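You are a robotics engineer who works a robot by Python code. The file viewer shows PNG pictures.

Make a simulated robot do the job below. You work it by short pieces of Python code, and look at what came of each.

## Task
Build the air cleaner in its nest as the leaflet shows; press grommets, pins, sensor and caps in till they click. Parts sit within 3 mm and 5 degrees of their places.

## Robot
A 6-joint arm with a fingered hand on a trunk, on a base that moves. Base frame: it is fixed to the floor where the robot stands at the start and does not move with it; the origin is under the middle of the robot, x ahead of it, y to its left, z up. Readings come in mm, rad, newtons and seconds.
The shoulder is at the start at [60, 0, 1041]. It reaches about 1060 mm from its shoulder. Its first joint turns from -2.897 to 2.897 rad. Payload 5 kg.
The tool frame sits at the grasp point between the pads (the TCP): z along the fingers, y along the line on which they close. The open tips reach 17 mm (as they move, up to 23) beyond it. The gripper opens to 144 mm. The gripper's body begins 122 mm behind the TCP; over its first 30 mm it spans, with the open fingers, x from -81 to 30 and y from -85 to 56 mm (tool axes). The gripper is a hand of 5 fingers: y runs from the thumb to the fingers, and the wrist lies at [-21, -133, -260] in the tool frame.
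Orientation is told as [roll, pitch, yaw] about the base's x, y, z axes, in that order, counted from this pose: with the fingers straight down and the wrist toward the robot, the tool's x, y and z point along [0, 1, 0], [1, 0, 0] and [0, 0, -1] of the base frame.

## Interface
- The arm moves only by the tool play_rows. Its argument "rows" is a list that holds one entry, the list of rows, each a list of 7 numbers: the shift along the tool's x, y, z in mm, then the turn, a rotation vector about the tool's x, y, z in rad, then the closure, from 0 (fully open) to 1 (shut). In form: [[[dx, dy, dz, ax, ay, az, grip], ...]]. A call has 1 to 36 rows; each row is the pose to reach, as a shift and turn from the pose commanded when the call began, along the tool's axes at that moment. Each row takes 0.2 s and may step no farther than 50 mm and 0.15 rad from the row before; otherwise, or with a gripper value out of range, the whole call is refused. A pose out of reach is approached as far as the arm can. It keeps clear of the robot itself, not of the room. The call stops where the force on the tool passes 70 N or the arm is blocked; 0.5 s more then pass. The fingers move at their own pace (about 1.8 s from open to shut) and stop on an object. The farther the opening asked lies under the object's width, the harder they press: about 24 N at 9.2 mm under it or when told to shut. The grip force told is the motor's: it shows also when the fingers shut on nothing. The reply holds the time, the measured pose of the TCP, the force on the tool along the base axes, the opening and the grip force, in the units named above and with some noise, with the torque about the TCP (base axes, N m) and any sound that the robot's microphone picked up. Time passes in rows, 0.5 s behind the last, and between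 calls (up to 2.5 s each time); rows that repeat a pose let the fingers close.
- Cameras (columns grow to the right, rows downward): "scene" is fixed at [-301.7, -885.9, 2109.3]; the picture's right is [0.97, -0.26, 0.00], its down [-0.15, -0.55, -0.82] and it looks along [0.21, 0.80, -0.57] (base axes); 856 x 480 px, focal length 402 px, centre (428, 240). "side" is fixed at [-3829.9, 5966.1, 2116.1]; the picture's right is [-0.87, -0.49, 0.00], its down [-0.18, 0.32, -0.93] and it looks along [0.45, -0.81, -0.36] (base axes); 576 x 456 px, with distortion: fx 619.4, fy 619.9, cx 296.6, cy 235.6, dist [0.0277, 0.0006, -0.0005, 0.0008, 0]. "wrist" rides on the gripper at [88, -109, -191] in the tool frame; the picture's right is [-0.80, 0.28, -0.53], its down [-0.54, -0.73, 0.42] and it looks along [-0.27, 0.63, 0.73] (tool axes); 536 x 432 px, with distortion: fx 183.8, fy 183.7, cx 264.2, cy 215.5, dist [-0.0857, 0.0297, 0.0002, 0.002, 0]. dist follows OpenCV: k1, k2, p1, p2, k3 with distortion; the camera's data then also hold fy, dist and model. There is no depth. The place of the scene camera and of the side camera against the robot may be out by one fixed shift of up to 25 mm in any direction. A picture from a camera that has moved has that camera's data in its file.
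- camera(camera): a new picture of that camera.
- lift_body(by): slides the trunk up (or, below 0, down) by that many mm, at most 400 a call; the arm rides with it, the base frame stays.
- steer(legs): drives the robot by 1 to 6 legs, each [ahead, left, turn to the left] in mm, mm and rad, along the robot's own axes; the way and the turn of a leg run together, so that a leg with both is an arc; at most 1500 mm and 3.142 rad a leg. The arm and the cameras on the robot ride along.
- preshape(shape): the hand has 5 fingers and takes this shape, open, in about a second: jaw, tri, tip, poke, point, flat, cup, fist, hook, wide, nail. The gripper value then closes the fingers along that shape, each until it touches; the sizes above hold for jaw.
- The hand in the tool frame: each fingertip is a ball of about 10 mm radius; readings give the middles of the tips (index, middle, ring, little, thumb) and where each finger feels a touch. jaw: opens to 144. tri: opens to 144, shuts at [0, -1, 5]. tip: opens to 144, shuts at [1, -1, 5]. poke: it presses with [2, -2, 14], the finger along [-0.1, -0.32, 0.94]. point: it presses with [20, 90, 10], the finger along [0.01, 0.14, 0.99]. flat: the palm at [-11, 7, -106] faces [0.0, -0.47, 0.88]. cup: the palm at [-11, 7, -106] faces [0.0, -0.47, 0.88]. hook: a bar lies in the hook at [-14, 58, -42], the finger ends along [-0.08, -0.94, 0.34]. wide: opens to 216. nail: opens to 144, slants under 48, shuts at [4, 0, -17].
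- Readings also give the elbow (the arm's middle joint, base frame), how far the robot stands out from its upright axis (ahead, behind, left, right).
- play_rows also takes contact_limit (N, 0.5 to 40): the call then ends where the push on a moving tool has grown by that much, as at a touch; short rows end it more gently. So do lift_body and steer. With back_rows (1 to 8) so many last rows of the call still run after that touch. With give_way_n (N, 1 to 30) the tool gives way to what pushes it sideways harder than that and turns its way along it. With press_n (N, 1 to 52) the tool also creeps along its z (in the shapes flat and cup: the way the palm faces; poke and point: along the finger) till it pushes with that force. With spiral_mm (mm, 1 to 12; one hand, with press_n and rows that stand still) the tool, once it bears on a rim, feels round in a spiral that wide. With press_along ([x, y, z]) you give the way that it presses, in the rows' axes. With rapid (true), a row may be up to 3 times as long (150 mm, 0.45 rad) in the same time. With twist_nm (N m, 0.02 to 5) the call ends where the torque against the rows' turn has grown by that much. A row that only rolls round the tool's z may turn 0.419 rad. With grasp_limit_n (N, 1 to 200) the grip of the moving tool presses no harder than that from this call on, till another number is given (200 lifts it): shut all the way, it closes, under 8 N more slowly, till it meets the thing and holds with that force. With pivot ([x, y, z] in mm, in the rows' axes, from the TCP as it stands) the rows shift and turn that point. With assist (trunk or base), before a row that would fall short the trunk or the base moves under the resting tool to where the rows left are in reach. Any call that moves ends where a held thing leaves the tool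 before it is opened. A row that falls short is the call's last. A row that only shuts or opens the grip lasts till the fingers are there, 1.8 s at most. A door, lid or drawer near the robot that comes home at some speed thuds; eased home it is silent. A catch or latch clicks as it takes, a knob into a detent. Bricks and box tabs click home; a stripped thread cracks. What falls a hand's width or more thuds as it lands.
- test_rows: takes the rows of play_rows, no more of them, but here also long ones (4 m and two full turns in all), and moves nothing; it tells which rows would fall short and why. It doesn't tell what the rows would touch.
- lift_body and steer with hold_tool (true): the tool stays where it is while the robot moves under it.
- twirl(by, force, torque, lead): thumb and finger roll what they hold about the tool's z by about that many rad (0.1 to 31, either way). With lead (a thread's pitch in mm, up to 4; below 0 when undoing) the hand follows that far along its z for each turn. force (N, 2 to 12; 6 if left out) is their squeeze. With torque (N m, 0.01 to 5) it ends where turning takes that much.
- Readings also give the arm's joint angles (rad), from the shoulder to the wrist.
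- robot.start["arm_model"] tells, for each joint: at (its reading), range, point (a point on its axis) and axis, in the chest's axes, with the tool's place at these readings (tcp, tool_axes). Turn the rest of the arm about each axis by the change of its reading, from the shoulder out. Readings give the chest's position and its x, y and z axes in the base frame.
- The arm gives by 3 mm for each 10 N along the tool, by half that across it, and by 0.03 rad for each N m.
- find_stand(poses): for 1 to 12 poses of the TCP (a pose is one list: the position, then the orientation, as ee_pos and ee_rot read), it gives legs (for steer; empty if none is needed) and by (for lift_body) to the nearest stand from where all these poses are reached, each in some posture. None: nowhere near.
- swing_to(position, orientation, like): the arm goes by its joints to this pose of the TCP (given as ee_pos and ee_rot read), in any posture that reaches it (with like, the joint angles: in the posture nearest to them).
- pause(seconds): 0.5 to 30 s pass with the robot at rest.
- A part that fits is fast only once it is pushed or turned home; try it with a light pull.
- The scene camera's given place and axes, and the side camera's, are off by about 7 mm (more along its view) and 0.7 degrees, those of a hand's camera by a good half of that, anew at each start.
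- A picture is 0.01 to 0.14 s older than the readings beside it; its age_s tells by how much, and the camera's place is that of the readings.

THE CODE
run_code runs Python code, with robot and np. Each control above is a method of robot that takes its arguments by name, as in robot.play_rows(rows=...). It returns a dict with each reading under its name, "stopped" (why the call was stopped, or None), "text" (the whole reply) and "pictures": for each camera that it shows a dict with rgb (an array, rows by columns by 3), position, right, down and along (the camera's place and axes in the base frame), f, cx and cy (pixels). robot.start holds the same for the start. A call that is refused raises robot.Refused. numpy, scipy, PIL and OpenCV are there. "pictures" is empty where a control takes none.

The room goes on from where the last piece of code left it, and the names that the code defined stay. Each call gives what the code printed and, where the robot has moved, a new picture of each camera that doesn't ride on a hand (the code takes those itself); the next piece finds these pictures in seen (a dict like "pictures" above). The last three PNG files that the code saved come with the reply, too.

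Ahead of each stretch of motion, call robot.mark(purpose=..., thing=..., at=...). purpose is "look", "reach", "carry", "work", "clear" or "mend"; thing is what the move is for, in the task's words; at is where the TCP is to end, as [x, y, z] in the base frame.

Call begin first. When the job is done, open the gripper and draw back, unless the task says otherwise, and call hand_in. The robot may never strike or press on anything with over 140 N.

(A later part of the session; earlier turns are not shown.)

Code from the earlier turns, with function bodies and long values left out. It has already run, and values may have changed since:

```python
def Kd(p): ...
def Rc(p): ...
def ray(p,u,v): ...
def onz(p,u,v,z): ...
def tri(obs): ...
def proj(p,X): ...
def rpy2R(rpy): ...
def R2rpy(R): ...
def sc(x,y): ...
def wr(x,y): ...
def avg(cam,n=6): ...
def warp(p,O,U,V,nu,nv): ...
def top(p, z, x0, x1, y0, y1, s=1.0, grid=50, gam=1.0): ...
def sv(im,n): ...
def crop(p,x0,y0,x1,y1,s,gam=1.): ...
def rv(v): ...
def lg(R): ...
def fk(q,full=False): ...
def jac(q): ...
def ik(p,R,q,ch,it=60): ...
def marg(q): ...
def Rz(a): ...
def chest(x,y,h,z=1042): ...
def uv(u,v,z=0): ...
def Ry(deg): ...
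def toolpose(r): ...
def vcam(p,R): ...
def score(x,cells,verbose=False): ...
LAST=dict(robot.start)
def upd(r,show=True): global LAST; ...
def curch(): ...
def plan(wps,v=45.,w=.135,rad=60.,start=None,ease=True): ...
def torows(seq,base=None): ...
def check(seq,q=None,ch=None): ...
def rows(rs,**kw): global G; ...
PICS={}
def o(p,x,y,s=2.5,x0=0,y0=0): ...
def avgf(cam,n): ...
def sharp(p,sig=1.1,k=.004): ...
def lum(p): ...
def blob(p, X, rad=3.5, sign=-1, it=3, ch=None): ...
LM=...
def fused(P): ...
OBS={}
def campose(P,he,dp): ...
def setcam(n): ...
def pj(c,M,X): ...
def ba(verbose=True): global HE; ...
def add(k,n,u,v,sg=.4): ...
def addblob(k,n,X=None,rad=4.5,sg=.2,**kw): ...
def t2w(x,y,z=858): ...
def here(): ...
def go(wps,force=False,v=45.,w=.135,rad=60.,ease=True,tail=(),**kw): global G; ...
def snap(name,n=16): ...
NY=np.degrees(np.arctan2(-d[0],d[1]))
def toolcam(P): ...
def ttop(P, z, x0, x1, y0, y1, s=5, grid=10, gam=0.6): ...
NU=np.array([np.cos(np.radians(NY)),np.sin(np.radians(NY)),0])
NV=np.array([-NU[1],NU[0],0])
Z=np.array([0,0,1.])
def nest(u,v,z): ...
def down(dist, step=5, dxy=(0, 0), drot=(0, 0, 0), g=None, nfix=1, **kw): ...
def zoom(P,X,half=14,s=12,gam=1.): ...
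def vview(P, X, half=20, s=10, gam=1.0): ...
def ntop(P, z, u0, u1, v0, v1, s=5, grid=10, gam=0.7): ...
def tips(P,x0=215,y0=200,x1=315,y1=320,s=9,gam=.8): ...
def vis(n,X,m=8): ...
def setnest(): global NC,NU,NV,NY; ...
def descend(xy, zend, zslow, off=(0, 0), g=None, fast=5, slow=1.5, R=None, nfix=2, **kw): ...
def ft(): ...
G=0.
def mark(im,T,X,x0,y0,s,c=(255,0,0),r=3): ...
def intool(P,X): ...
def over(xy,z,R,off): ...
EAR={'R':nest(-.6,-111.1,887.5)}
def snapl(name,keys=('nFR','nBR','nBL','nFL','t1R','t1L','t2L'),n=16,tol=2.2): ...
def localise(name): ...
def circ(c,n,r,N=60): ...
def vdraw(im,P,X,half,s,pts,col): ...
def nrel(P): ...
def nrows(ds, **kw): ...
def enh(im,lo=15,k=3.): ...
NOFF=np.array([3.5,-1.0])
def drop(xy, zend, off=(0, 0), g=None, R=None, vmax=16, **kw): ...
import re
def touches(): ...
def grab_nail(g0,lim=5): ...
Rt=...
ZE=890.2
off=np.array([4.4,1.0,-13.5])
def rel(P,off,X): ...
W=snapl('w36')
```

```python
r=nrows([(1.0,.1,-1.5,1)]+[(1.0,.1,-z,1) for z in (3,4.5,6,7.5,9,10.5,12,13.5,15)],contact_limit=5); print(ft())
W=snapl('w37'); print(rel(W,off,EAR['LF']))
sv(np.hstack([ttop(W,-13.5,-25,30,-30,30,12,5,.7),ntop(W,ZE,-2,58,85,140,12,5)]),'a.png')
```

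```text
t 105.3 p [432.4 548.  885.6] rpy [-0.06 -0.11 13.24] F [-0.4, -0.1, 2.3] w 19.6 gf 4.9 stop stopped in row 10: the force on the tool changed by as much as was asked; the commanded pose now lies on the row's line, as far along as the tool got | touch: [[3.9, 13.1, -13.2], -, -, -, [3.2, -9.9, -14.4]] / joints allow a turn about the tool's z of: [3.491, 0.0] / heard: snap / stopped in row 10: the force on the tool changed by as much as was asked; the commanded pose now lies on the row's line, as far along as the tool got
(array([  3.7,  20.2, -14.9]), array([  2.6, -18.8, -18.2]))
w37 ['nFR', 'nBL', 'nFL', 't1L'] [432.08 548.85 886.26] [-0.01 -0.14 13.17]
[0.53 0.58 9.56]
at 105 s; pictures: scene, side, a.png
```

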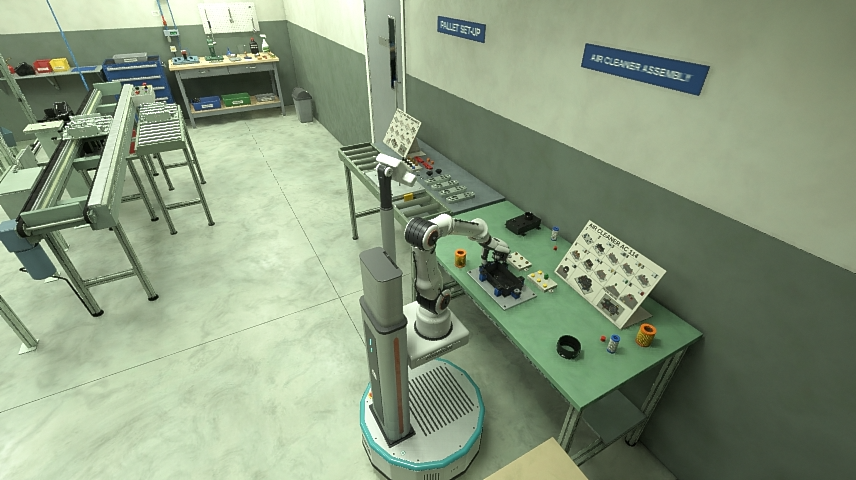

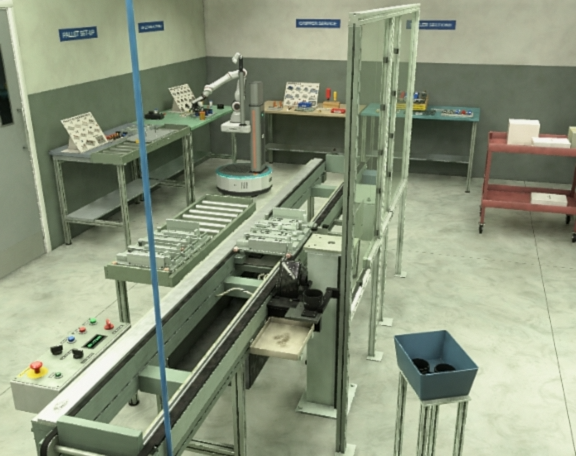

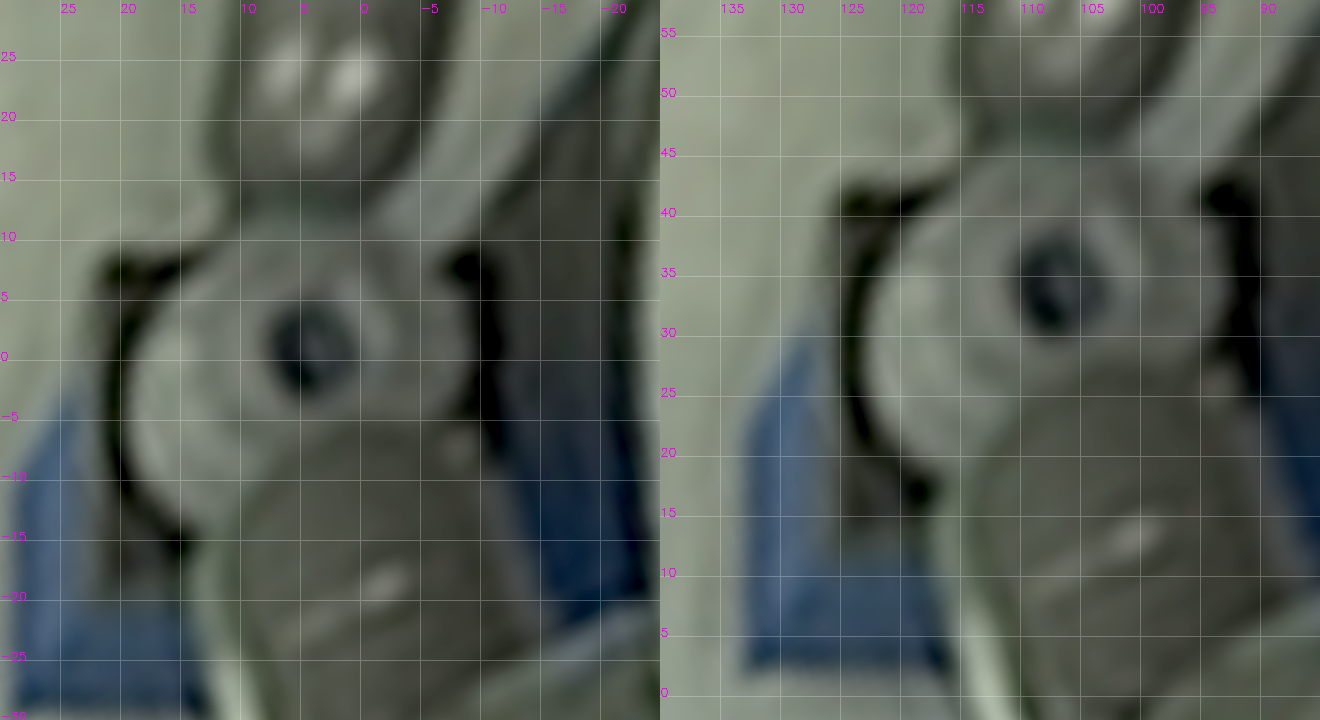

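```python
r=rows([[0,0,0,0,0,0,1]]*4,press_n=8,grasp_limit_n=10); print(ft())
W=snapl('w38'); print(rel(W,off,EAR['LF']))
sv(np.hstack([ttop(W,-13.5,-25,30,-30,30,12,5,.7),ntop(W,ZE,-2,58,85,140,12,5)]),'a.png')
robot.mark(purpose='clear',thing='grommet',at=(W['tcp']+[0,0,30]).tolist())
r=rows([[0,0,-2,0,0,0,1],[0,0,-2,0,0,0,.78]])
Rp=Ry(NY-25); p,R=here()
robot.mark(purpose='reach',thing='grommet',at=over(LM['g1'],861,Rp,NOFF).tolist())
r=go([(p+[0,0,32],R),(over(LM['g1'],915,Rp,NOFF),Rp),(over(LM['g1'],895,Rp,NOFF),Rp)],v=32,rad=22); print(ft())
W=snapl('w39'); sv(crop(W,120,160,400,432,4,.8),'b.png')
```

```text
t 106.3 p [431.8 548.5 885.3] rpy [ 0.   -0.11 13.18] F [-0.6, -1.4, 7.0] w 19.7 gf 10.2 stop None | mean force: [-0.23, -0.54, 5.43] / touch: [[5.5, 12.8, -13.6], -, -, -, [2.9, -10.8, -16.3]] / joints allow a turn about the tool's z of: [3.491, 0.0]
(array([  3.9,  20.1, -16.4]), array([  3.5, -19.2, -18.3]))
w38 ['nFR', 'nBL', 'nFL', 't1L'] [432.28 549.09 885.25] [ 0.09 -0.21 13.18]
[0.76 0.74 8.56]
t 108.0 p [432.7 548.6 883.1] rpy [-0.11 -0.11 13.24] F [-0.2, 0.1, -0.7] w 31.3 gf 0.1 stop None | joints allow a turn about the tool's z of: [3.491, 0.0]
rows 8 maxerr 0.0001 minsv 0.20 minmarg 0.16 maxdq 0.14 qend [-0.45  0.12  0.    1.95 -0.98  0.91  1.13]
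t 110.1 p [554.7 608.1 895.4] rpy [  0.17   0.34 -12.15] F [1.1, 0.2, 0.5] w 32.1 gf 0.0 stop None | joints allow a turn about the tool's z of: [3.142, -0.524]
(array([  3. ,  26.4, -15.8]), array([  2.5, -26.8, -17.8]))
w39 ['nBR', 'nBL', 't1L'] [553.12 607.79 896.  ] [  0.2    0.29 -12.13]
at 110 s; pictures: scene, side, a.png, b.png
```

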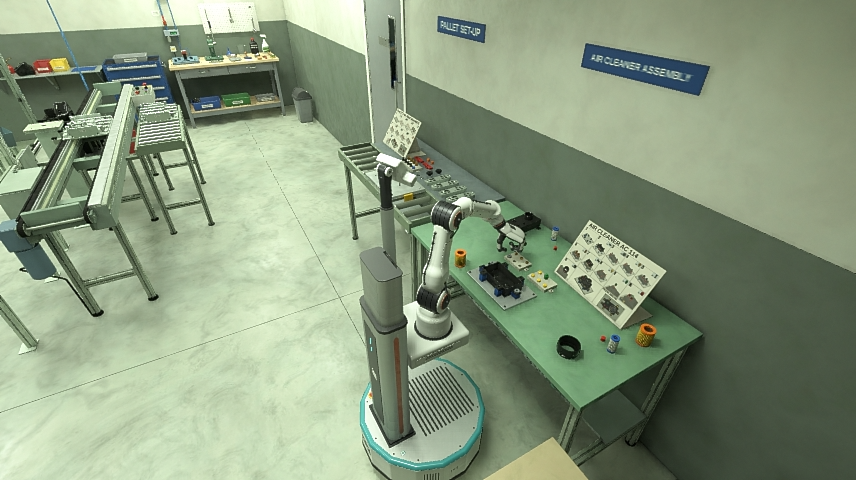

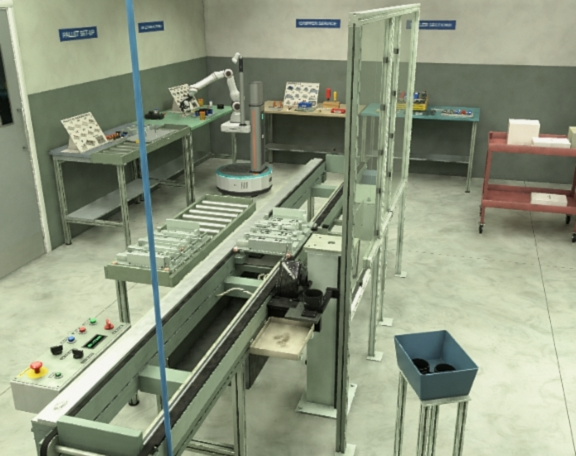

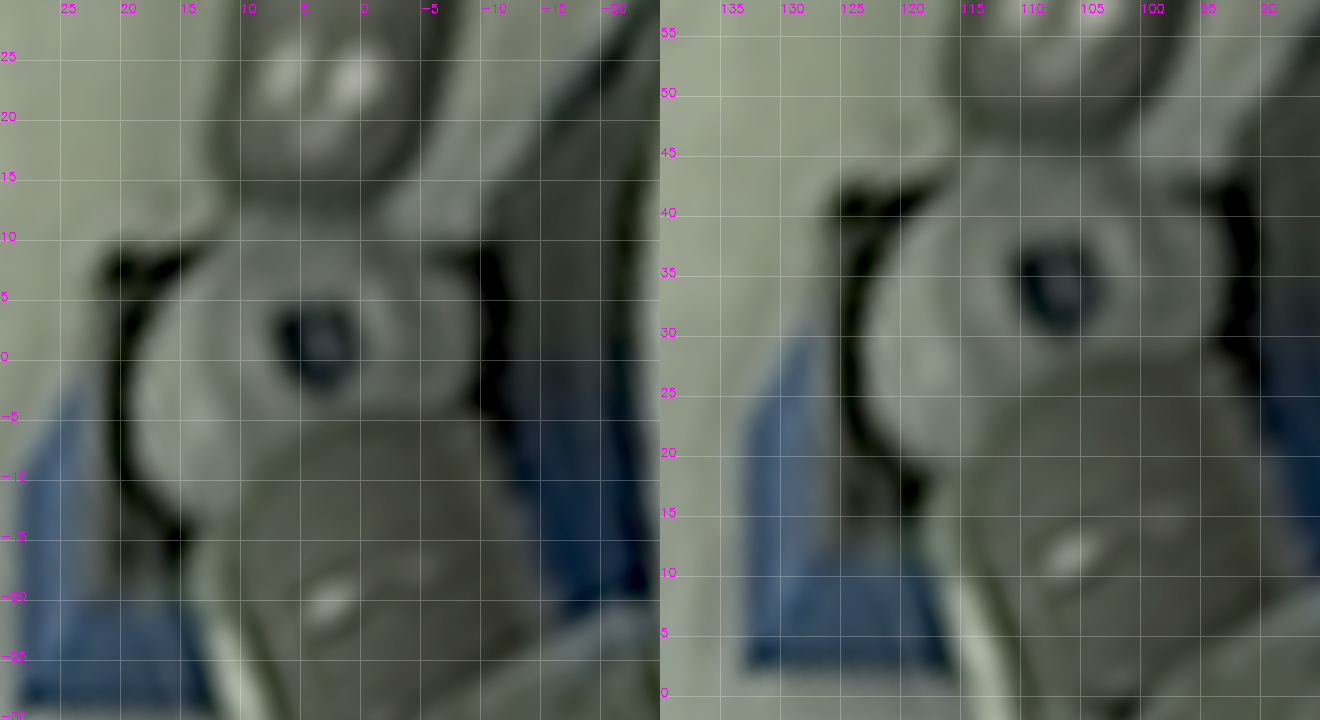

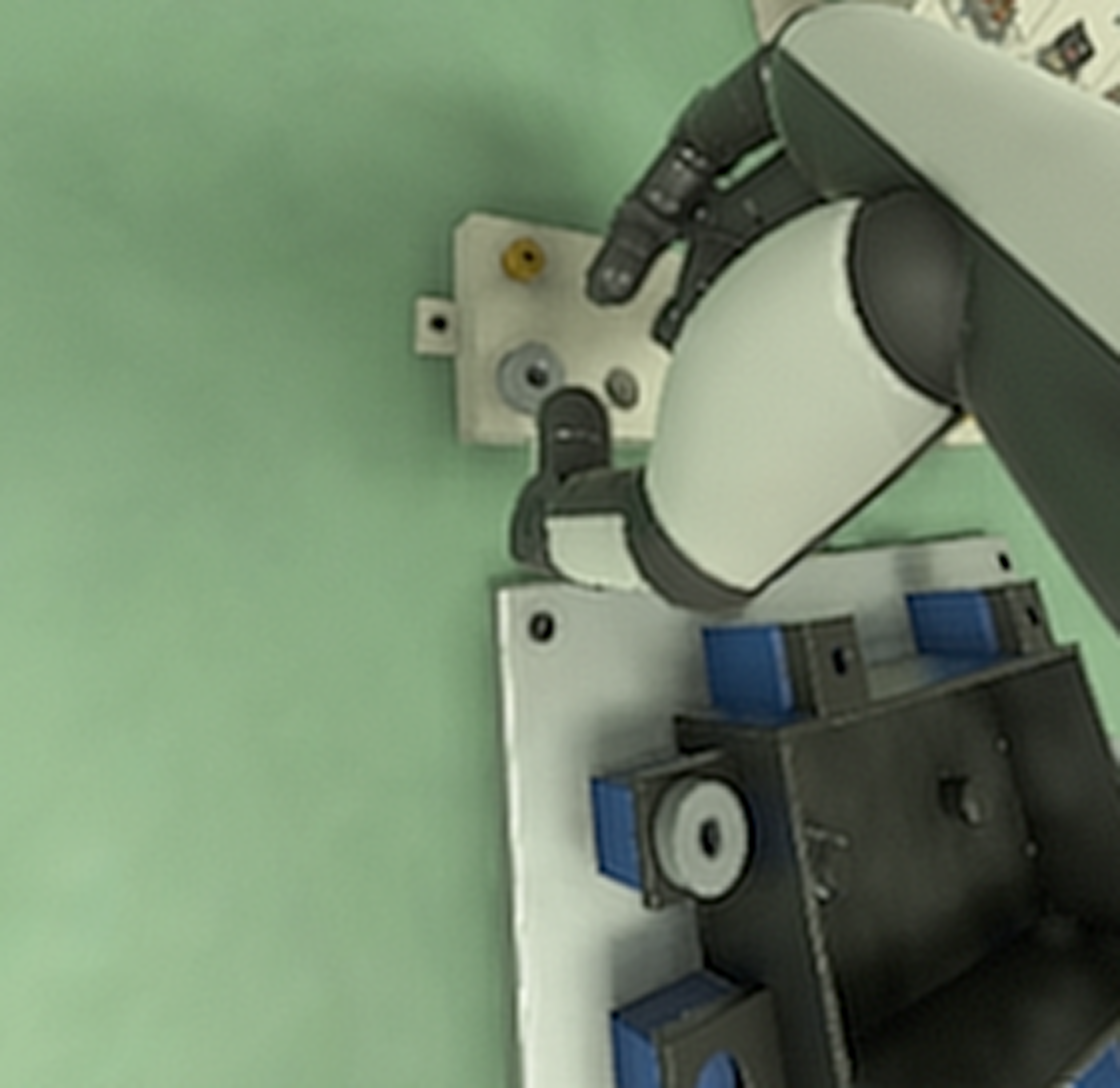

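```python
r=drop(LM['g1'],862.5,NOFF+[0,.5],g=.785)
W=snapl('w40'); e=intool(W,LM['g1']); print(e)
assert np.abs(e[:2]-NOFF).max()<2
if grab_nail(.785):
    W=snapl('w41'); print(intool(W,LM['g1']))
    Rt=Ry(NY); p,R=here()
    robot.mark(purpose='carry',thing='grommet',at=over(EAR['LN'],885,Rt,NOFF).tolist())
    r=go([(p+[0,0,30],R),(p+[-50,-8,62],Ry(-5)),(over(EAR['LN'],922,Rt,off),Rt)],v=32,rad=20); print(ft())
    W=snapl('w42',n=30)
    sv(np.hstack([ttop(PICS['w41'],-14,-25,30,-30,30,12,5,.7),ttop(W,-14,-25,30,-30,30,12,5,.7)]),'a.png'); sv(ntop(W,ZE,-50,50,80,140,11,5,.55),'b.png')
```

```text
corr [ 0.23 -0.58] rows 4
t 111.3 p [551.8 608.  863. ] rpy [  0.06   0.23 -12.15] F [-0.2, 0.7, 1.1] w 32.1 gf 0.1 stop None | joints allow a turn about the tool's z of: [3.142, -0.524]
w40 ['nBL', 't1L'] [553.03 607.97 863.14] [  0.12   0.22 -12.13]
[  2.85  -0.07 -12.09]
t 113.2 p [555.  608.6 860.5] rpy [  0.17   0.23 -12.15] F [0.4, -0.7, 0.8] w 21.4 gf 5.3 stop None | mean force: [0.55, -0.45, 2.64] / touch: [[7.0, 12.0, -11.4], -, -, -, [0.9, -12.5, -15.4]] / joints allow a turn about the tool's z of: [3.142, -0.524]
(array([  4.3,  19.5, -16.6]), array([  3.2, -22. , -19. ]))
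w41 ['nBL', 't1L'] [553.96 607.89 861.15] [  0.17   0.19 -12.14]
[  2.75  -0.99 -14.06]
rows 9 maxerr 0.0001 minsv 0.22 minmarg 0.08 maxdq 0.11 qend [-0.47 -0.54  0.    2.48 -0.68  0.78  0.59]
t 115.6 p [378.5 536.  920.8] rpy [-0.11  0.11 13.18] F [0.6, -0.9, -0.2] w 17.3 gf 5.0 stop None | touch: [[-0.4, 10.5, -9.7], -, -, -, [-0.7, -12.5, -8.7]] / joints allow a turn about the tool's z of: [3.491, -0.175]
(array([  4.1,  17.9, -15.5]), array([  3.3, -21.4, -17.6]))
w42 ['nFR', 'nBL', 'nFL', 't1L'] [378.04 535.21 920.65] [-0.12  0.05 13.17]
at 116 s; pictures: scene, side, a.png, b.png
```

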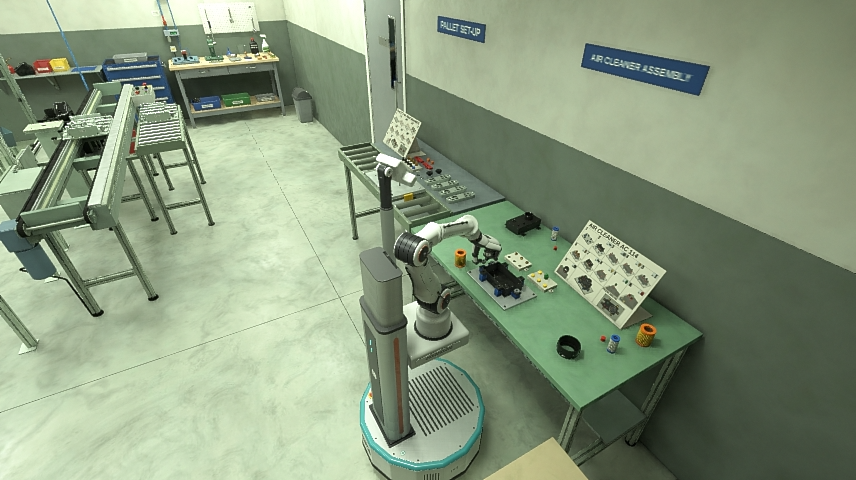

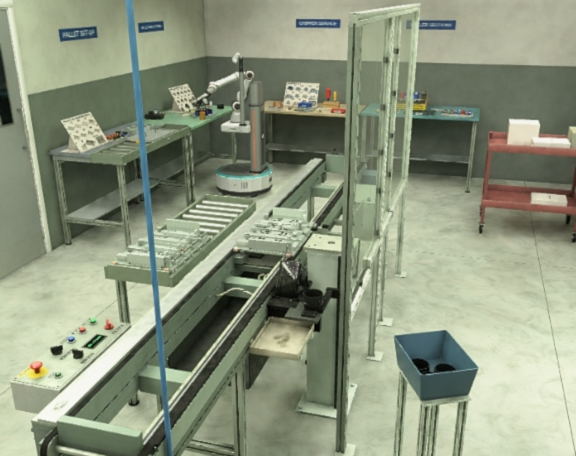

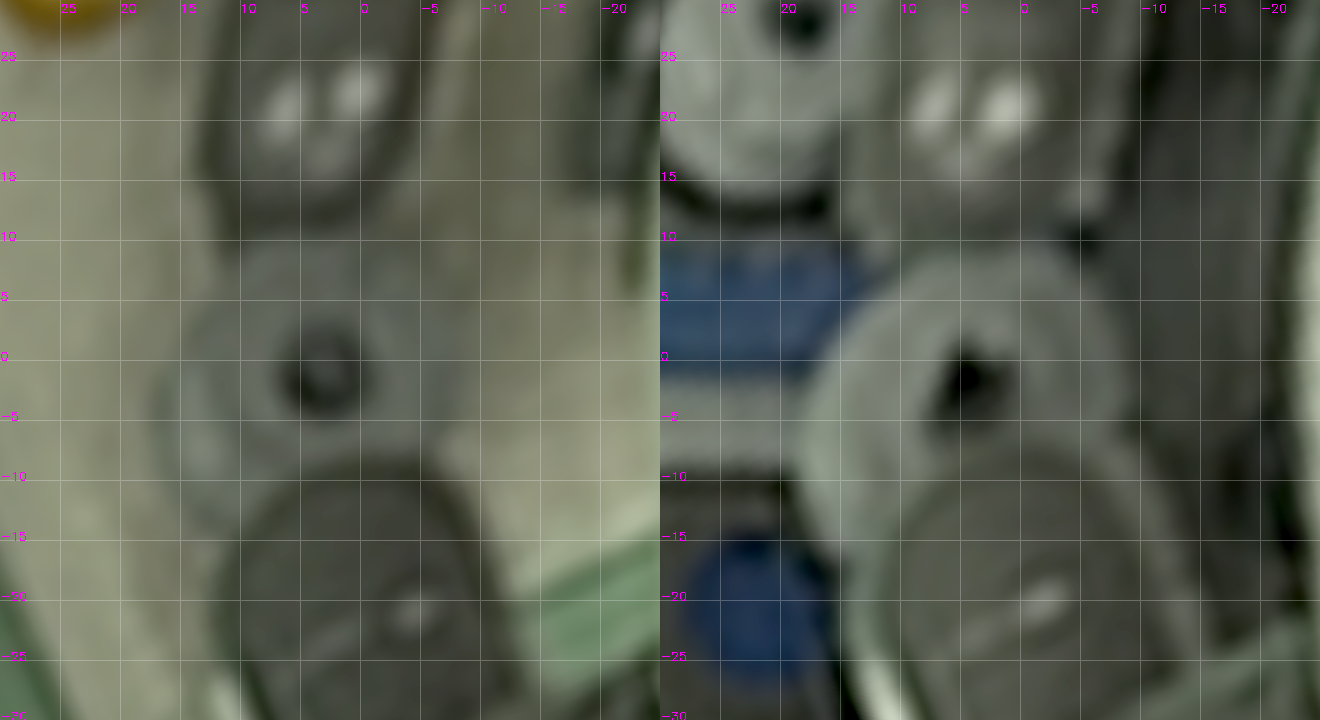

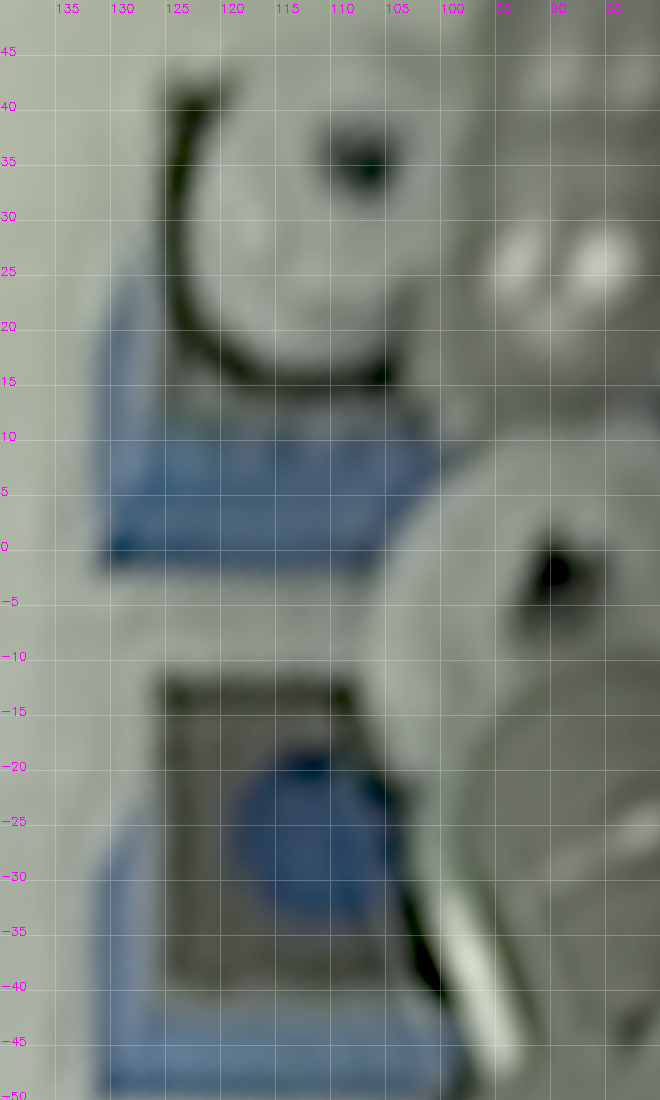

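```python
W=snapl('w42',n=150); Ws=sharp(W,1.1,.002)
def tv(P,Xt,half=22,s=11): return vview(P,P['tcp']+P['R']@np.array(Xt,float),half,s)
def tdraw(im,P,Xt,pts,col,half=22,s=11): vdraw(im,P,P['tcp']+P['R']@np.array(Xt,float),half,s,pts@P['R'].T+P['tcp'],col)
Xt=[3,-1,-9]; T=toolcam(W); ims=[]
for tx,ty,zt in [(0,0,-11),(-20,0,-11),(-40,0,-11),(20,0,-11)]:
    c=onz(T,*proj(T,[3.6,-2.5,-14])[0],zt); n=np.array([np.tan(np.radians(tx)),np.tan(np.radians(ty)),-1]); n/=np.linalg.norm(n)
    im=enh(tv(Ws,Xt),10,2.2)
    tdraw(im,W,Xt,circ(c,n,12),(255,0,0)); tdraw(im,W,Xt,circ(c,n,4,20),(255,0,0)); tdraw(im,W,Xt,circ(c-8.5*n,n,12),(255,255,0)); tdraw(im,W,Xt,circ(c-16*n,n,7.5),(0,255,255))
    ims.append(im)
sv(np.vstack([np.hstack(ims[:3]),np.hstack([ims[3],enh(tv(Ws,Xt),10,2.2),enh(tv(PICS['w36'],Xt),10,2.2)])]),'a.png')
```

```text
w42 ['nFR', 'nBL', 'nFL', 't1L'] [378.04 535.21 920.65] [-0.12  0.05 13.17]
at 116 s; pictures: a.png
```

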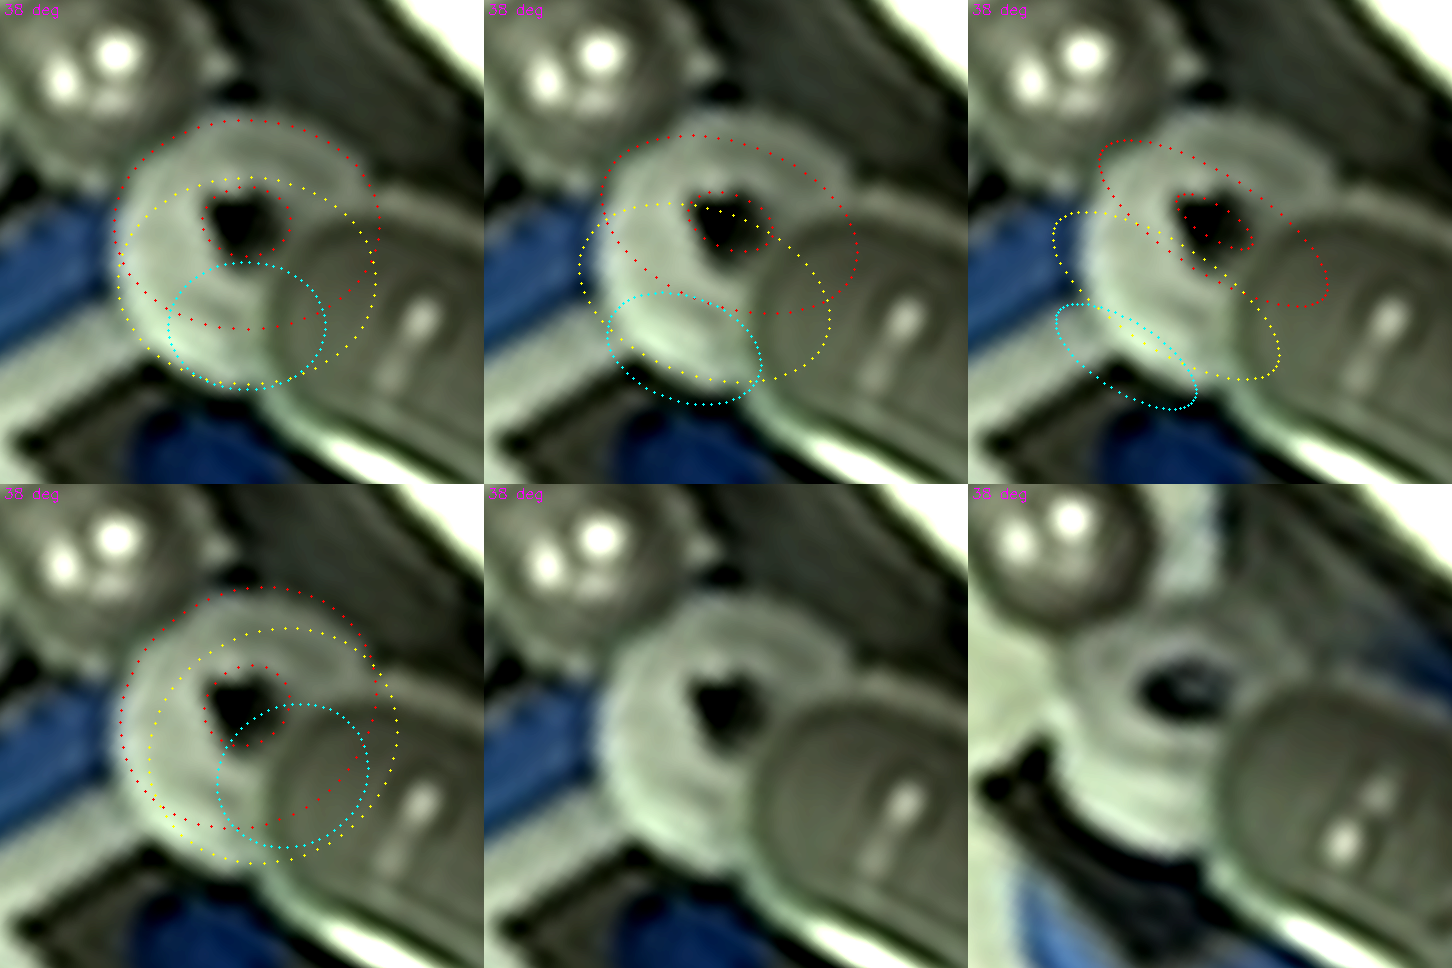

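```python
for tilt in (0,15):
  for yw in (-12,0,10):
    for dzc in (0,-50):
        Rt=Ry(NY+yw)@rv([0,np.radians(tilt),0]); n=np.array([np.sin(np.radians(18)),0,-np.cos(np.radians(18))])
        pt=EAR['LN']+[0,0,4]-Rt@np.array([1.9,-1,-7]); cp,cR=curch()
        q,e,s=ik(pt,Rt,LAST['joint angles'],(cp+[0,0,dzc],cR)); print(tilt,yw,dzc,Rt@n,q,round(marg(q),3),round(s,2))
```

```text
0 -12 0 [-0.01  0.31  0.95] [-0.57 -0.43  0.    2.5  -0.93  0.84  1.04] 0.067 0.26
0 -12 -50 [-0.01  0.31  0.95] [-0.57 -0.49  0.    2.41 -0.88  0.98  0.87] 0.155 0.28
0 0 0 [-0.07  0.3   0.95] [-0.48 -0.47  0.    2.53 -0.73  0.66  0.72] 0.036 0.2
0 0 -50 [-0.07  0.3   0.95] [-0.48 -0.53  0.    2.44 -0.67  0.82  0.55] 0.127 0.23
0 10 0 [-0.12  0.28  0.95] [-0.38 -0.49  0.    2.54 -0.44  0.55  0.31] 0.026 0.16
0 10 -50 [-0.12  0.28  0.95] [-0.39 -0.55  0.    2.45 -0.42  0.72  0.19] 0.117 0.2
15 -12 0 [-0.    0.05  1.  ] [-0.37 -0.56  0.    2.62 -0.53  0.51  0.87] -0.056 0.14
15 -12 -50 [-0.    0.05  1.  ] [-0.37 -0.62  0.    2.53 -0.48  0.68  0.71] 0.035 0.17
15 0 0 [-0.01  0.05  1.  ] [-0.23 -0.54  0.    2.61  0.03  0.45  0.1 ] -0.043 0.12
15 0 -50 [-0.01  0.05  1.  ] [-0.23 -0.6   0.    2.52 -0.05  0.63  0.1 ] 0.047 0.16
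15 10 0 [-0.02  0.05  1.  ] [-0.12 -0.49  0.    2.58  0.41  0.53 -0.5 ] -0.013 0.15
15 10 -50 [-0.02  0.05  1.  ] [-0.12 -0.56  0.    2.49  0.24  0.69 -0.4 ] 0.075 0.19
at 116 s; pictures: none, as the robot has not moved
```

```python
robot.mark(purpose='mend',thing='grommet',at=over(EAR['LN'],899,Ry(NY),off).tolist())
r=upd(robot.lift_body(by=-70,hold_tool=True)); print(ft(),r['chest position'])
W=snapl('w43',n=30); t=touches()
assert t[0] is not None
Cg=np.array([1.9,-1,-7.]); Rt=Ry(NY)@rv([0,np.radians(15),0]); EAR['LN']=nest(-26.3,110.9,ZE)
r=go([(EAR['LN']+[0,0,17]-Rt@Cg,Rt)],v=12,w=.08); print(ft())
W=snapl('w44',n=80); print(rel(W,Cg,EAR['LN'])); Ws=sharp(W,1.1,.002)
sv(np.hstack([enh(tv(PICS['w43'],Xt),10,2.2),enh(tv(Ws,Xt),10,2.2),ntop(W,ZE,-48,-4,88,132,11,5,.55)]),'a.png')
```

```text
t 116.5 p [377.  535.4 922.7] rpy [-0.11  0.23 13.18] F [-0.2, -0.3, -0.5] w 17.3 gf 4.6 stop None | touch: [[0.3, 10.4, -9.9], -, -, -, [-1.3, -13.2, -7.9]] / out of reach, approached as far as the arm can: row 1
(array([  4.1,  17.9, -15.5]), array([  3.3, -21.4, -17.6])) [4.6, 308.1, 954.3]
w43 ['nFR', 'nBL', 'nFL', 't1L'] [377.67 535.86 922.36] [-0.09  0.15 13.14]
rows 5 maxerr 0.0001 minsv 0.15 minmarg 0.01 maxdq 0.19 qend [-0.22 -0.58  0.    2.56 -0.02  0.56  0.1 ]
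Traceback (most recent call last):
  File "code67", line 7, in <module>
    r=go([(EAR['LN']+[0,0,17]-Rt@Cg,Rt)],v=12,w=.08); print(ft())
  File "code24", line 10, in go
    if not ok and not force: raise RuntimeError('path not ok')
                             ^^^^^^^^^^^^^^^^^^^^^^^^^^^^^^^^^
RuntimeError: path not ok
at 116 s; pictures: scene, side
```

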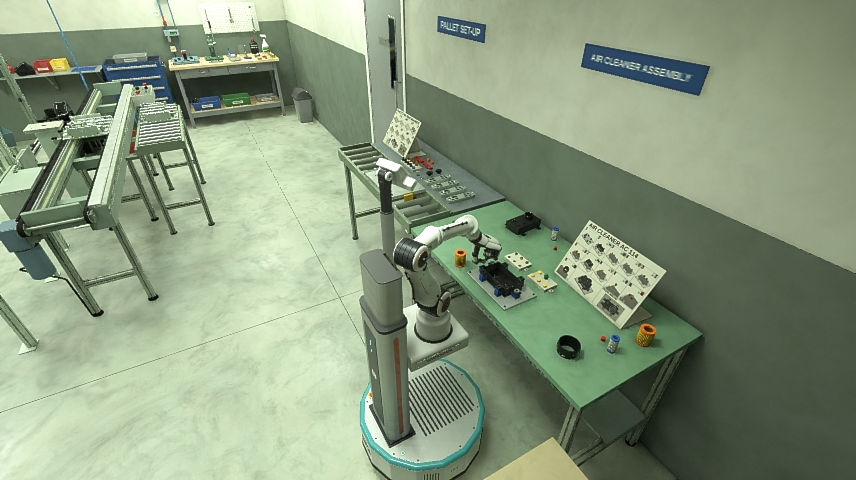

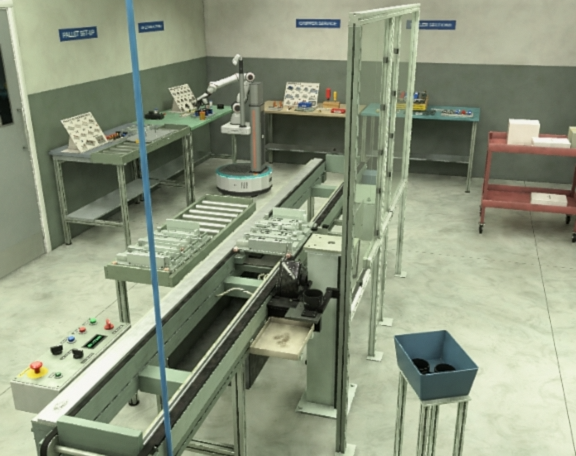

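```python
print(LAST['joint angles'],LAST['elbow'])
for tilt,yw in ((15,0),(15,10),(10,0),(0,0)):
    Rt=Ry(NY+yw)@rv([0,np.radians(tilt),0])
    seq=plan([(EAR['LN']+[0,0,17]-Rt@Cg,Rt),(EAR['LN']+[0,0,3]-Rt@Cg,Rt)],12,.08,5,start=here())
    print(tilt,yw,robot.test_rows(rows=[torows(seq,here())])['text'])
```

```text
[-0.464, -0.548, 0.0, 2.443, -0.654, 0.824, 0.518] [-51.2, 224.9, 1275.1]
15 0 would fall short: row 2, 3, 4, 5, 6 (row 2: the arm would meet the robot's body; short by 7.0 mm and 0.087 rad; no clear posture reaches the last pose from here; it does with the base -71.0 mm ahead and 71.0 to the left; it does with the tool turned by [-0.052, 0.244, 0.07] rad about the base axes; with assist the robot looks for a place from which the rows are in reach)
fingertips at the last pose, as now bent (base frame): [[399.0, 544.0, 901.0], [384.0, 508.0, 959.0], [387.0, 482.0, 962.0], [389.0, 465.0, 965.0], [361.0, 534.0, 902.0]]
15 10 would fall short: row 2, 3, 4, 5, 6, 7 (row 2: the arm would meet the robot's body; short by 5.0 mm and 0.07 rad; another posture of the arm reaches the last pose; with assist the robot looks for a place from which the rows are in reach)
fingertips at the last pose, as now bent (base frame): [[398.0, 548.0, 901.0], [390.0, 509.0, 959.0], [397.0, 485.0, 962.0], [402.0, 468.0, 965.0], [362.0, 531.0, 902.0]]
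10 0 would fall short: row 2, 3, 4, 5 (row 2: the arm would meet the robot's body; short by 9.0 mm and 0.07 rad; no clear posture reaches the last pose from here; it does with the base -71.0 mm ahead and 71.0 to the left; it does with the tool turned by [-0.052, 0.244, 0.052] rad about the base axes; with assist the robot looks for a place from which the rows are in reach)
fingertips at the last pose, as now bent (base frame): [[398.0, 545.0, 901.0], [383.0, 514.0, 962.0], [386.0, 489.0, 967.0], [387.0, 471.0, 972.0], [361.0, 535.0, 903.0]]
0 0 every row is in reach
fingertips at the last pose, as now bent (base frame): [[398.0, 547.0, 901.0], [380.0, 526.0, 966.0], [383.0, 502.0, 975.0], [384.0, 486.0, 983.0], [360.0, 537.0, 903.0]]
at 116 s; pictures: scene, side
```

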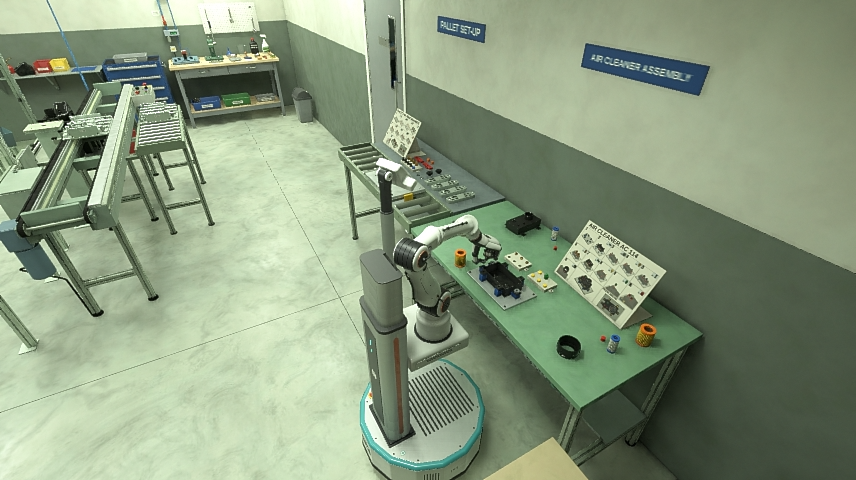

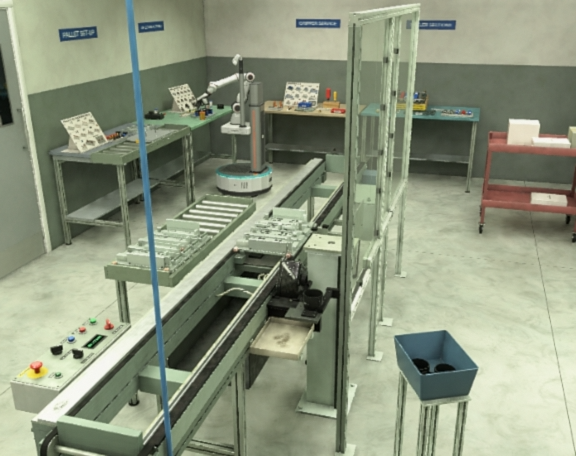

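```python
def go(wps,force=False,v=45.,w=.135,rad=60.,ease=True,tail=(),dry=False,**kw):
    global G
    base=here(); seq=plan(wps,v,w,rad,start=base,ease=ease); ok,_=check(seq)
    tx=robot.test_rows(rows=[torows(seq[:36],base)])['text']
    if not tx.startswith('every row'): print(tx); ok=False
    if dry: return ok
    if not ok and not force: raise RuntimeError('path not ok')
    seq+=[(seq[-1][0],seq[-1][1],g) for g in tail]
    for i in range(0,len(seq),36):
        part=seq[i:i+36]; r=upd(robot.play_rows(rows=[torows(part,base)],**kw)); G=part[-1][2]; base=part[-1][:2]
        if r['stopped']: break
    return r
r=upd(robot.steer(legs=[[-70,0,0]],hold_tool=True)); print(ft(),r['chest position'])
W=snapl('w43',n=30); t=touches()
assert t[0] is not None
Rt=Ry(NY)@rv([0,np.radians(15),0])
r=go([(EAR['LN']+[0,0,17]-Rt@Cg,Rt)],v=12,w=.08); print(ft())
W=snapl('w44',n=80); print(rel(W,Cg,EAR['LN'])); Ws=sharp(W,1.1,.002)
sv(np.hstack([enh(tv(PICS['w43'],Xt),10,2.2),enh(tv(Ws,Xt),10,2.2),ntop(W,ZE,-48,-4,88,132,11,5,.55)]),'a.png')
```

```text
t 118.4 p [376.2 536.2 921.5] rpy [-0.11  0.34 13.24] F [-0.6, -0.3, 0.1] w 17.3 gf 4.9 stop None | touch: [[0.4, 10.4, -9.4], -, -, -, [-1.8, -13.8, -8.0]]
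(array([  4.1,  17.9, -15.5]), array([  3.3, -21.4, -17.6])) [-63.7, 291.3, 953.7]
w43 ['nFR', 'nBL', 'nFL'] [376.6  536.46 921.73] [-0.1   0.27 13.27]
rows 5 maxerr 0.0001 minsv 0.15 minmarg 0.17 maxdq 0.20 qend [-0.17 -0.34  0.    2.39  0.1   0.48 -0.02]
t 119.9 p [381.7 540.5 899.2] rpy [14.95 -0.06 13.06] F [0.2, 0.4, 0.4] w 17.3 gf 4.5 stop None | touch: [[0.0, 10.0, -10.1], -, -, -, [-0.9, -12.8, -8.1]] / joints allow a turn about the tool's z of: [0.0, 0.0]
(array([  4.1,  17.9, -15.5]), array([  3.3, -21.4, -17.6]))
w44 ['nFR', 'nBL', 'nFL', 't1L'] [381.57 540.78 899.67] [15.01 -0.08 13.02]
[ 1.44 -0.25 16.72]
at 120 s; pictures: scene, side, a.png
```

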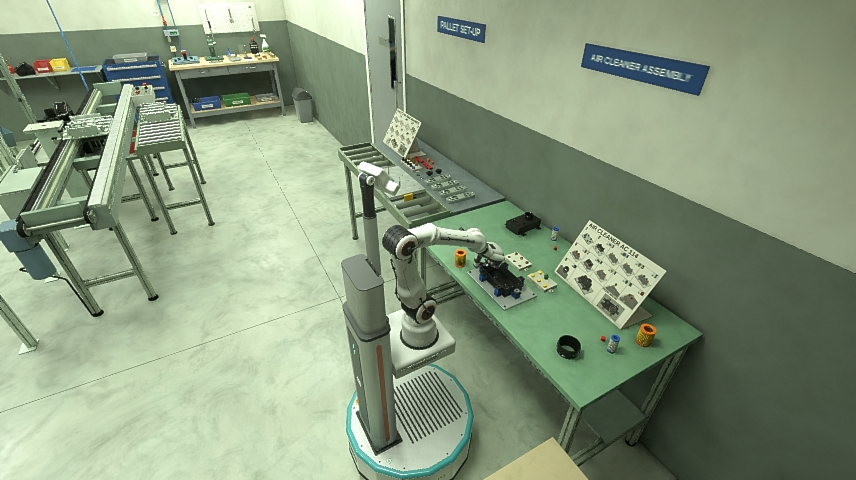

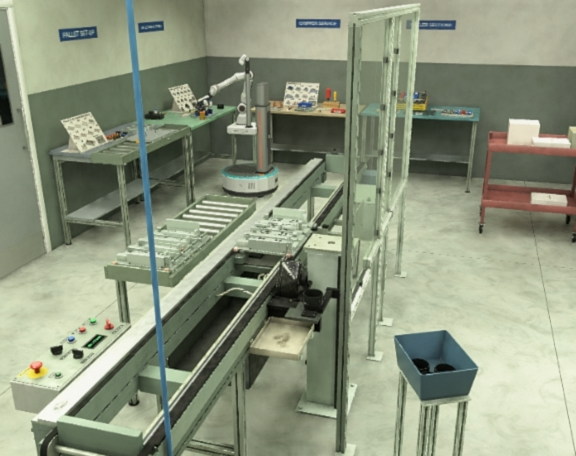

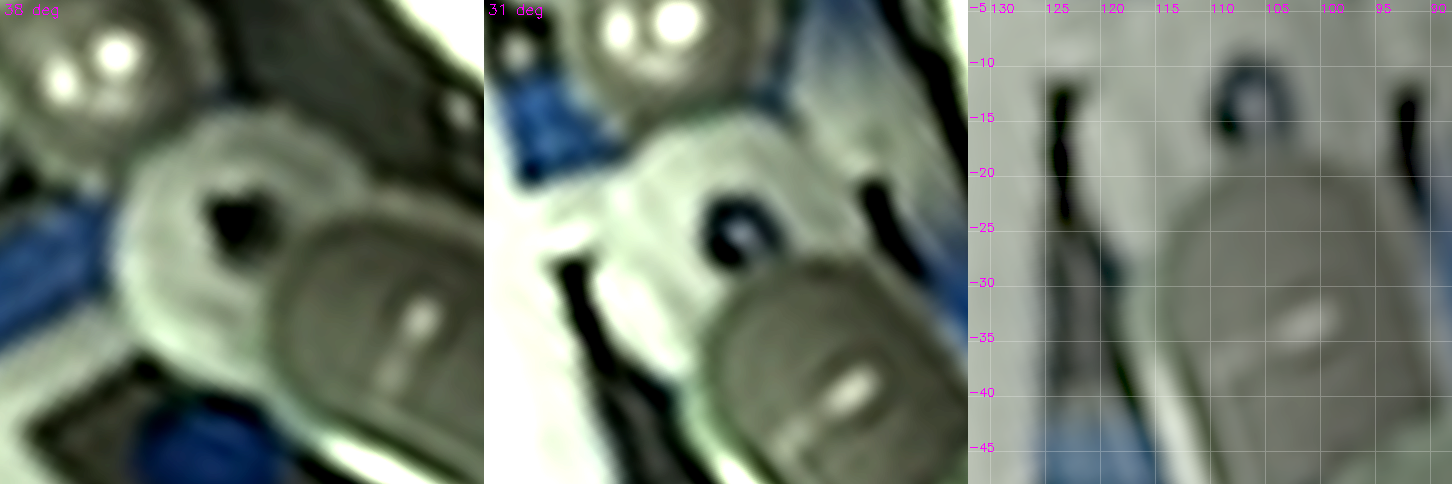

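```python
W=snapl('w44',n=150); Ws=sharp(W,1.1,.002); T=toolcam(W); ims=[]
Xw=W['tcp']+W['R']@np.array(Xt,float)
def tvv(P,Xt,half=20,s=12):
    T=toolcam(P); F=np.diag([1.,-1,-1]); q=dict(T); q['position']=F@T['position']
    for k in('right','down','along'): q[k]=F@T[k]
    return vview(q,F@np.array(Xt,float),half,s),q,F
u0=onz(T,*proj(W,nest(-13.7,106.3,ZE))[0],-14); print(u0)
for tx,ty,zt in [(0,0,-11),(10,0,-11),(20,0,-11)]:
    c=onz(T,*proj(T,u0)[0],zt); n=np.array([np.tan(np.radians(tx)),np.tan(np.radians(ty)),-1]); n/=np.linalg.norm(n)
    im,q,F=tvv(Ws,Xt); im=enh(im,30,1.9)
    for pts,col in ((circ(c,n,12),(255,0,0)),(circ(c,n,4,20),(255,0,0)),(circ(c-8.5*n,n,12),(0,0,255))): vdraw(im,q,F@np.array(Xt,float),20,12,pts@F,col)
    ims.append(im)
sv(np.vstack([np.hstack(ims),np.hstack([enh(tvv(P,Xt)[0],30,1.9) for P in (Ws,PICS['w42'],PICS['w37'])])]),'a.png')
```

```text
w44 ['nFR', 'nBL', 'nFL', 't1L'] [381.57 540.78 899.67] [15.01 -0.08 13.02]
[  3.81  -3.51 -14.  ]
at 120 s; pictures: a.png
```

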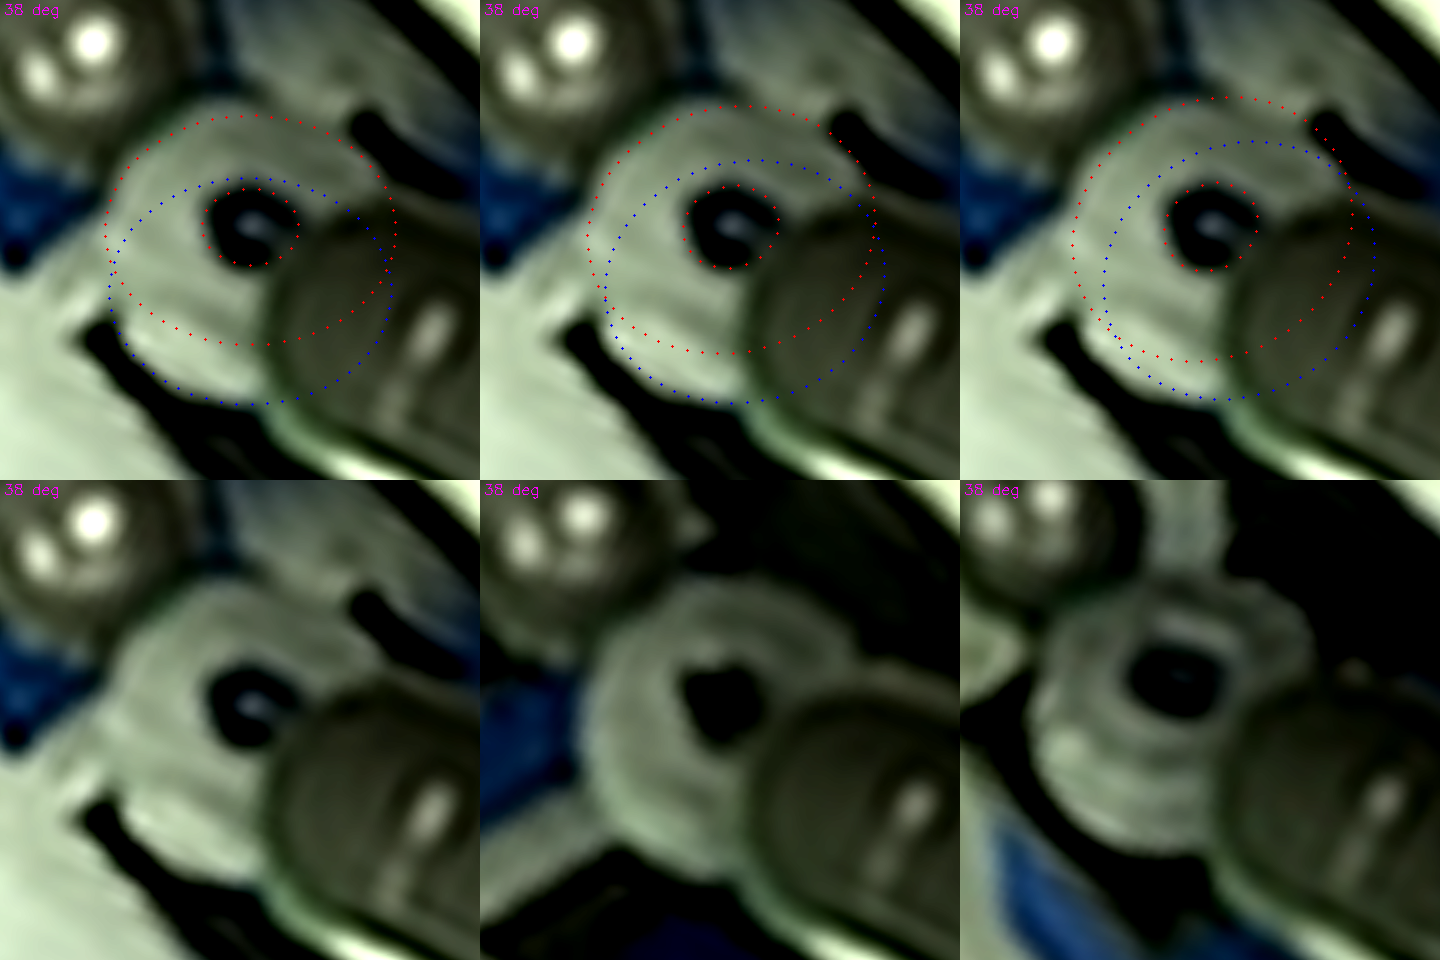

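```python
def level(n):
    n=np.array(n,float)/np.linalg.norm(n); w=np.cross(n,[0,0,-1.]); s=np.linalg.norm(w); return rv(w/s*np.arcsin(s)) if s>1e-9 else np.eye(3)
Cg=np.array([1.75,-1,-6.5]); Rt=Ry(NY)@level([np.tan(np.radians(7)),-np.tan(np.radians(5)),-1])
robot.mark(purpose='work',thing='grommet',at=(EAR['LN']+[0,0,4]-Rt@Cg).tolist())
r=go([(EAR['LN']+[0,0,14.5]-Rt@Cg,Rt)],v=12,w=.08); print(ft())
W=snapl('w45',n=30); e=rel(W,Cg,EAR['LN']); print(e)
r=nrows([(-e[0],-e[1],-z,1) for z in (1,2.5,4,5.5,7,8.5,10,11.5,13,14.5)],contact_limit=4); print(ft())
W=snapl('w46',n=60); print(rel(W,Cg,EAR['LN']))
sv(np.hstack([enh(tvv(PICS['w45'],Xt)[0],10,1.9),enh(tvv(W,Xt)[0],10,1.9),ntop(W,ZE,-44,-4,90,130,12,5,.55)]),'a.png')
```

```text
rows 4 maxerr 0.0000 minsv 0.16 minmarg 0.20 maxdq 0.15 qend [-0.26 -0.27  0.    2.29 -0.26  0.65  0.21]
t 121.1 p [380.  540.2 898.6] rpy [ 6.82  5.1  13.29] F [-0.7, 1.0, -0.5] w 16.8 gf 4.7 stop None | touch: [[2.5, 10.1, -11.7], -, -, -, [-1.0, -11.8, -8.5]] / joints allow a turn about the tool's z of: [3.665, 0.0]
(array([  4.1,  17.9, -15.5]), array([  3.3, -19.4, -17.6]))
w45 ['nFR', 'nBL', 'nFL', 't1L'] [379.76 539.41 897.8 ] [ 6.85  4.98 13.27]
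[-0.04 -0.24 14.33]
t 122.8 p [379.1 540.2 893.2] rpy [ 6.93  4.93 13.29] F [0.2, -0.4, 0.2] w 15.3 gf 5.5 stop stopped in row 6: the force on the tool changed by as much as was asked; the commanded pose now lies on the row's line, as far along as the tool got | touch: [[2.6, 10.2, -10.2], -, -, -, [0.3, -12.8, -7.4]] / joints allow a turn about the tool's z of: [3.665, 0.0] / stopped in row 6: the force on the tool changed by as much as was asked; the commanded pose now lies on the row's line, as far along as the tool got
(array([  3.9,  17.7, -14.7]), array([  3. , -20.5, -18.5]))
w46 ['nFR', 'nBL', 'nFL', 't1L'] [379.23 539.19 893.58] [ 6.96  4.85 13.29]
[-0.62 -0.35 10.1 ]
at 123 s; pictures: scene, side, a.png
```

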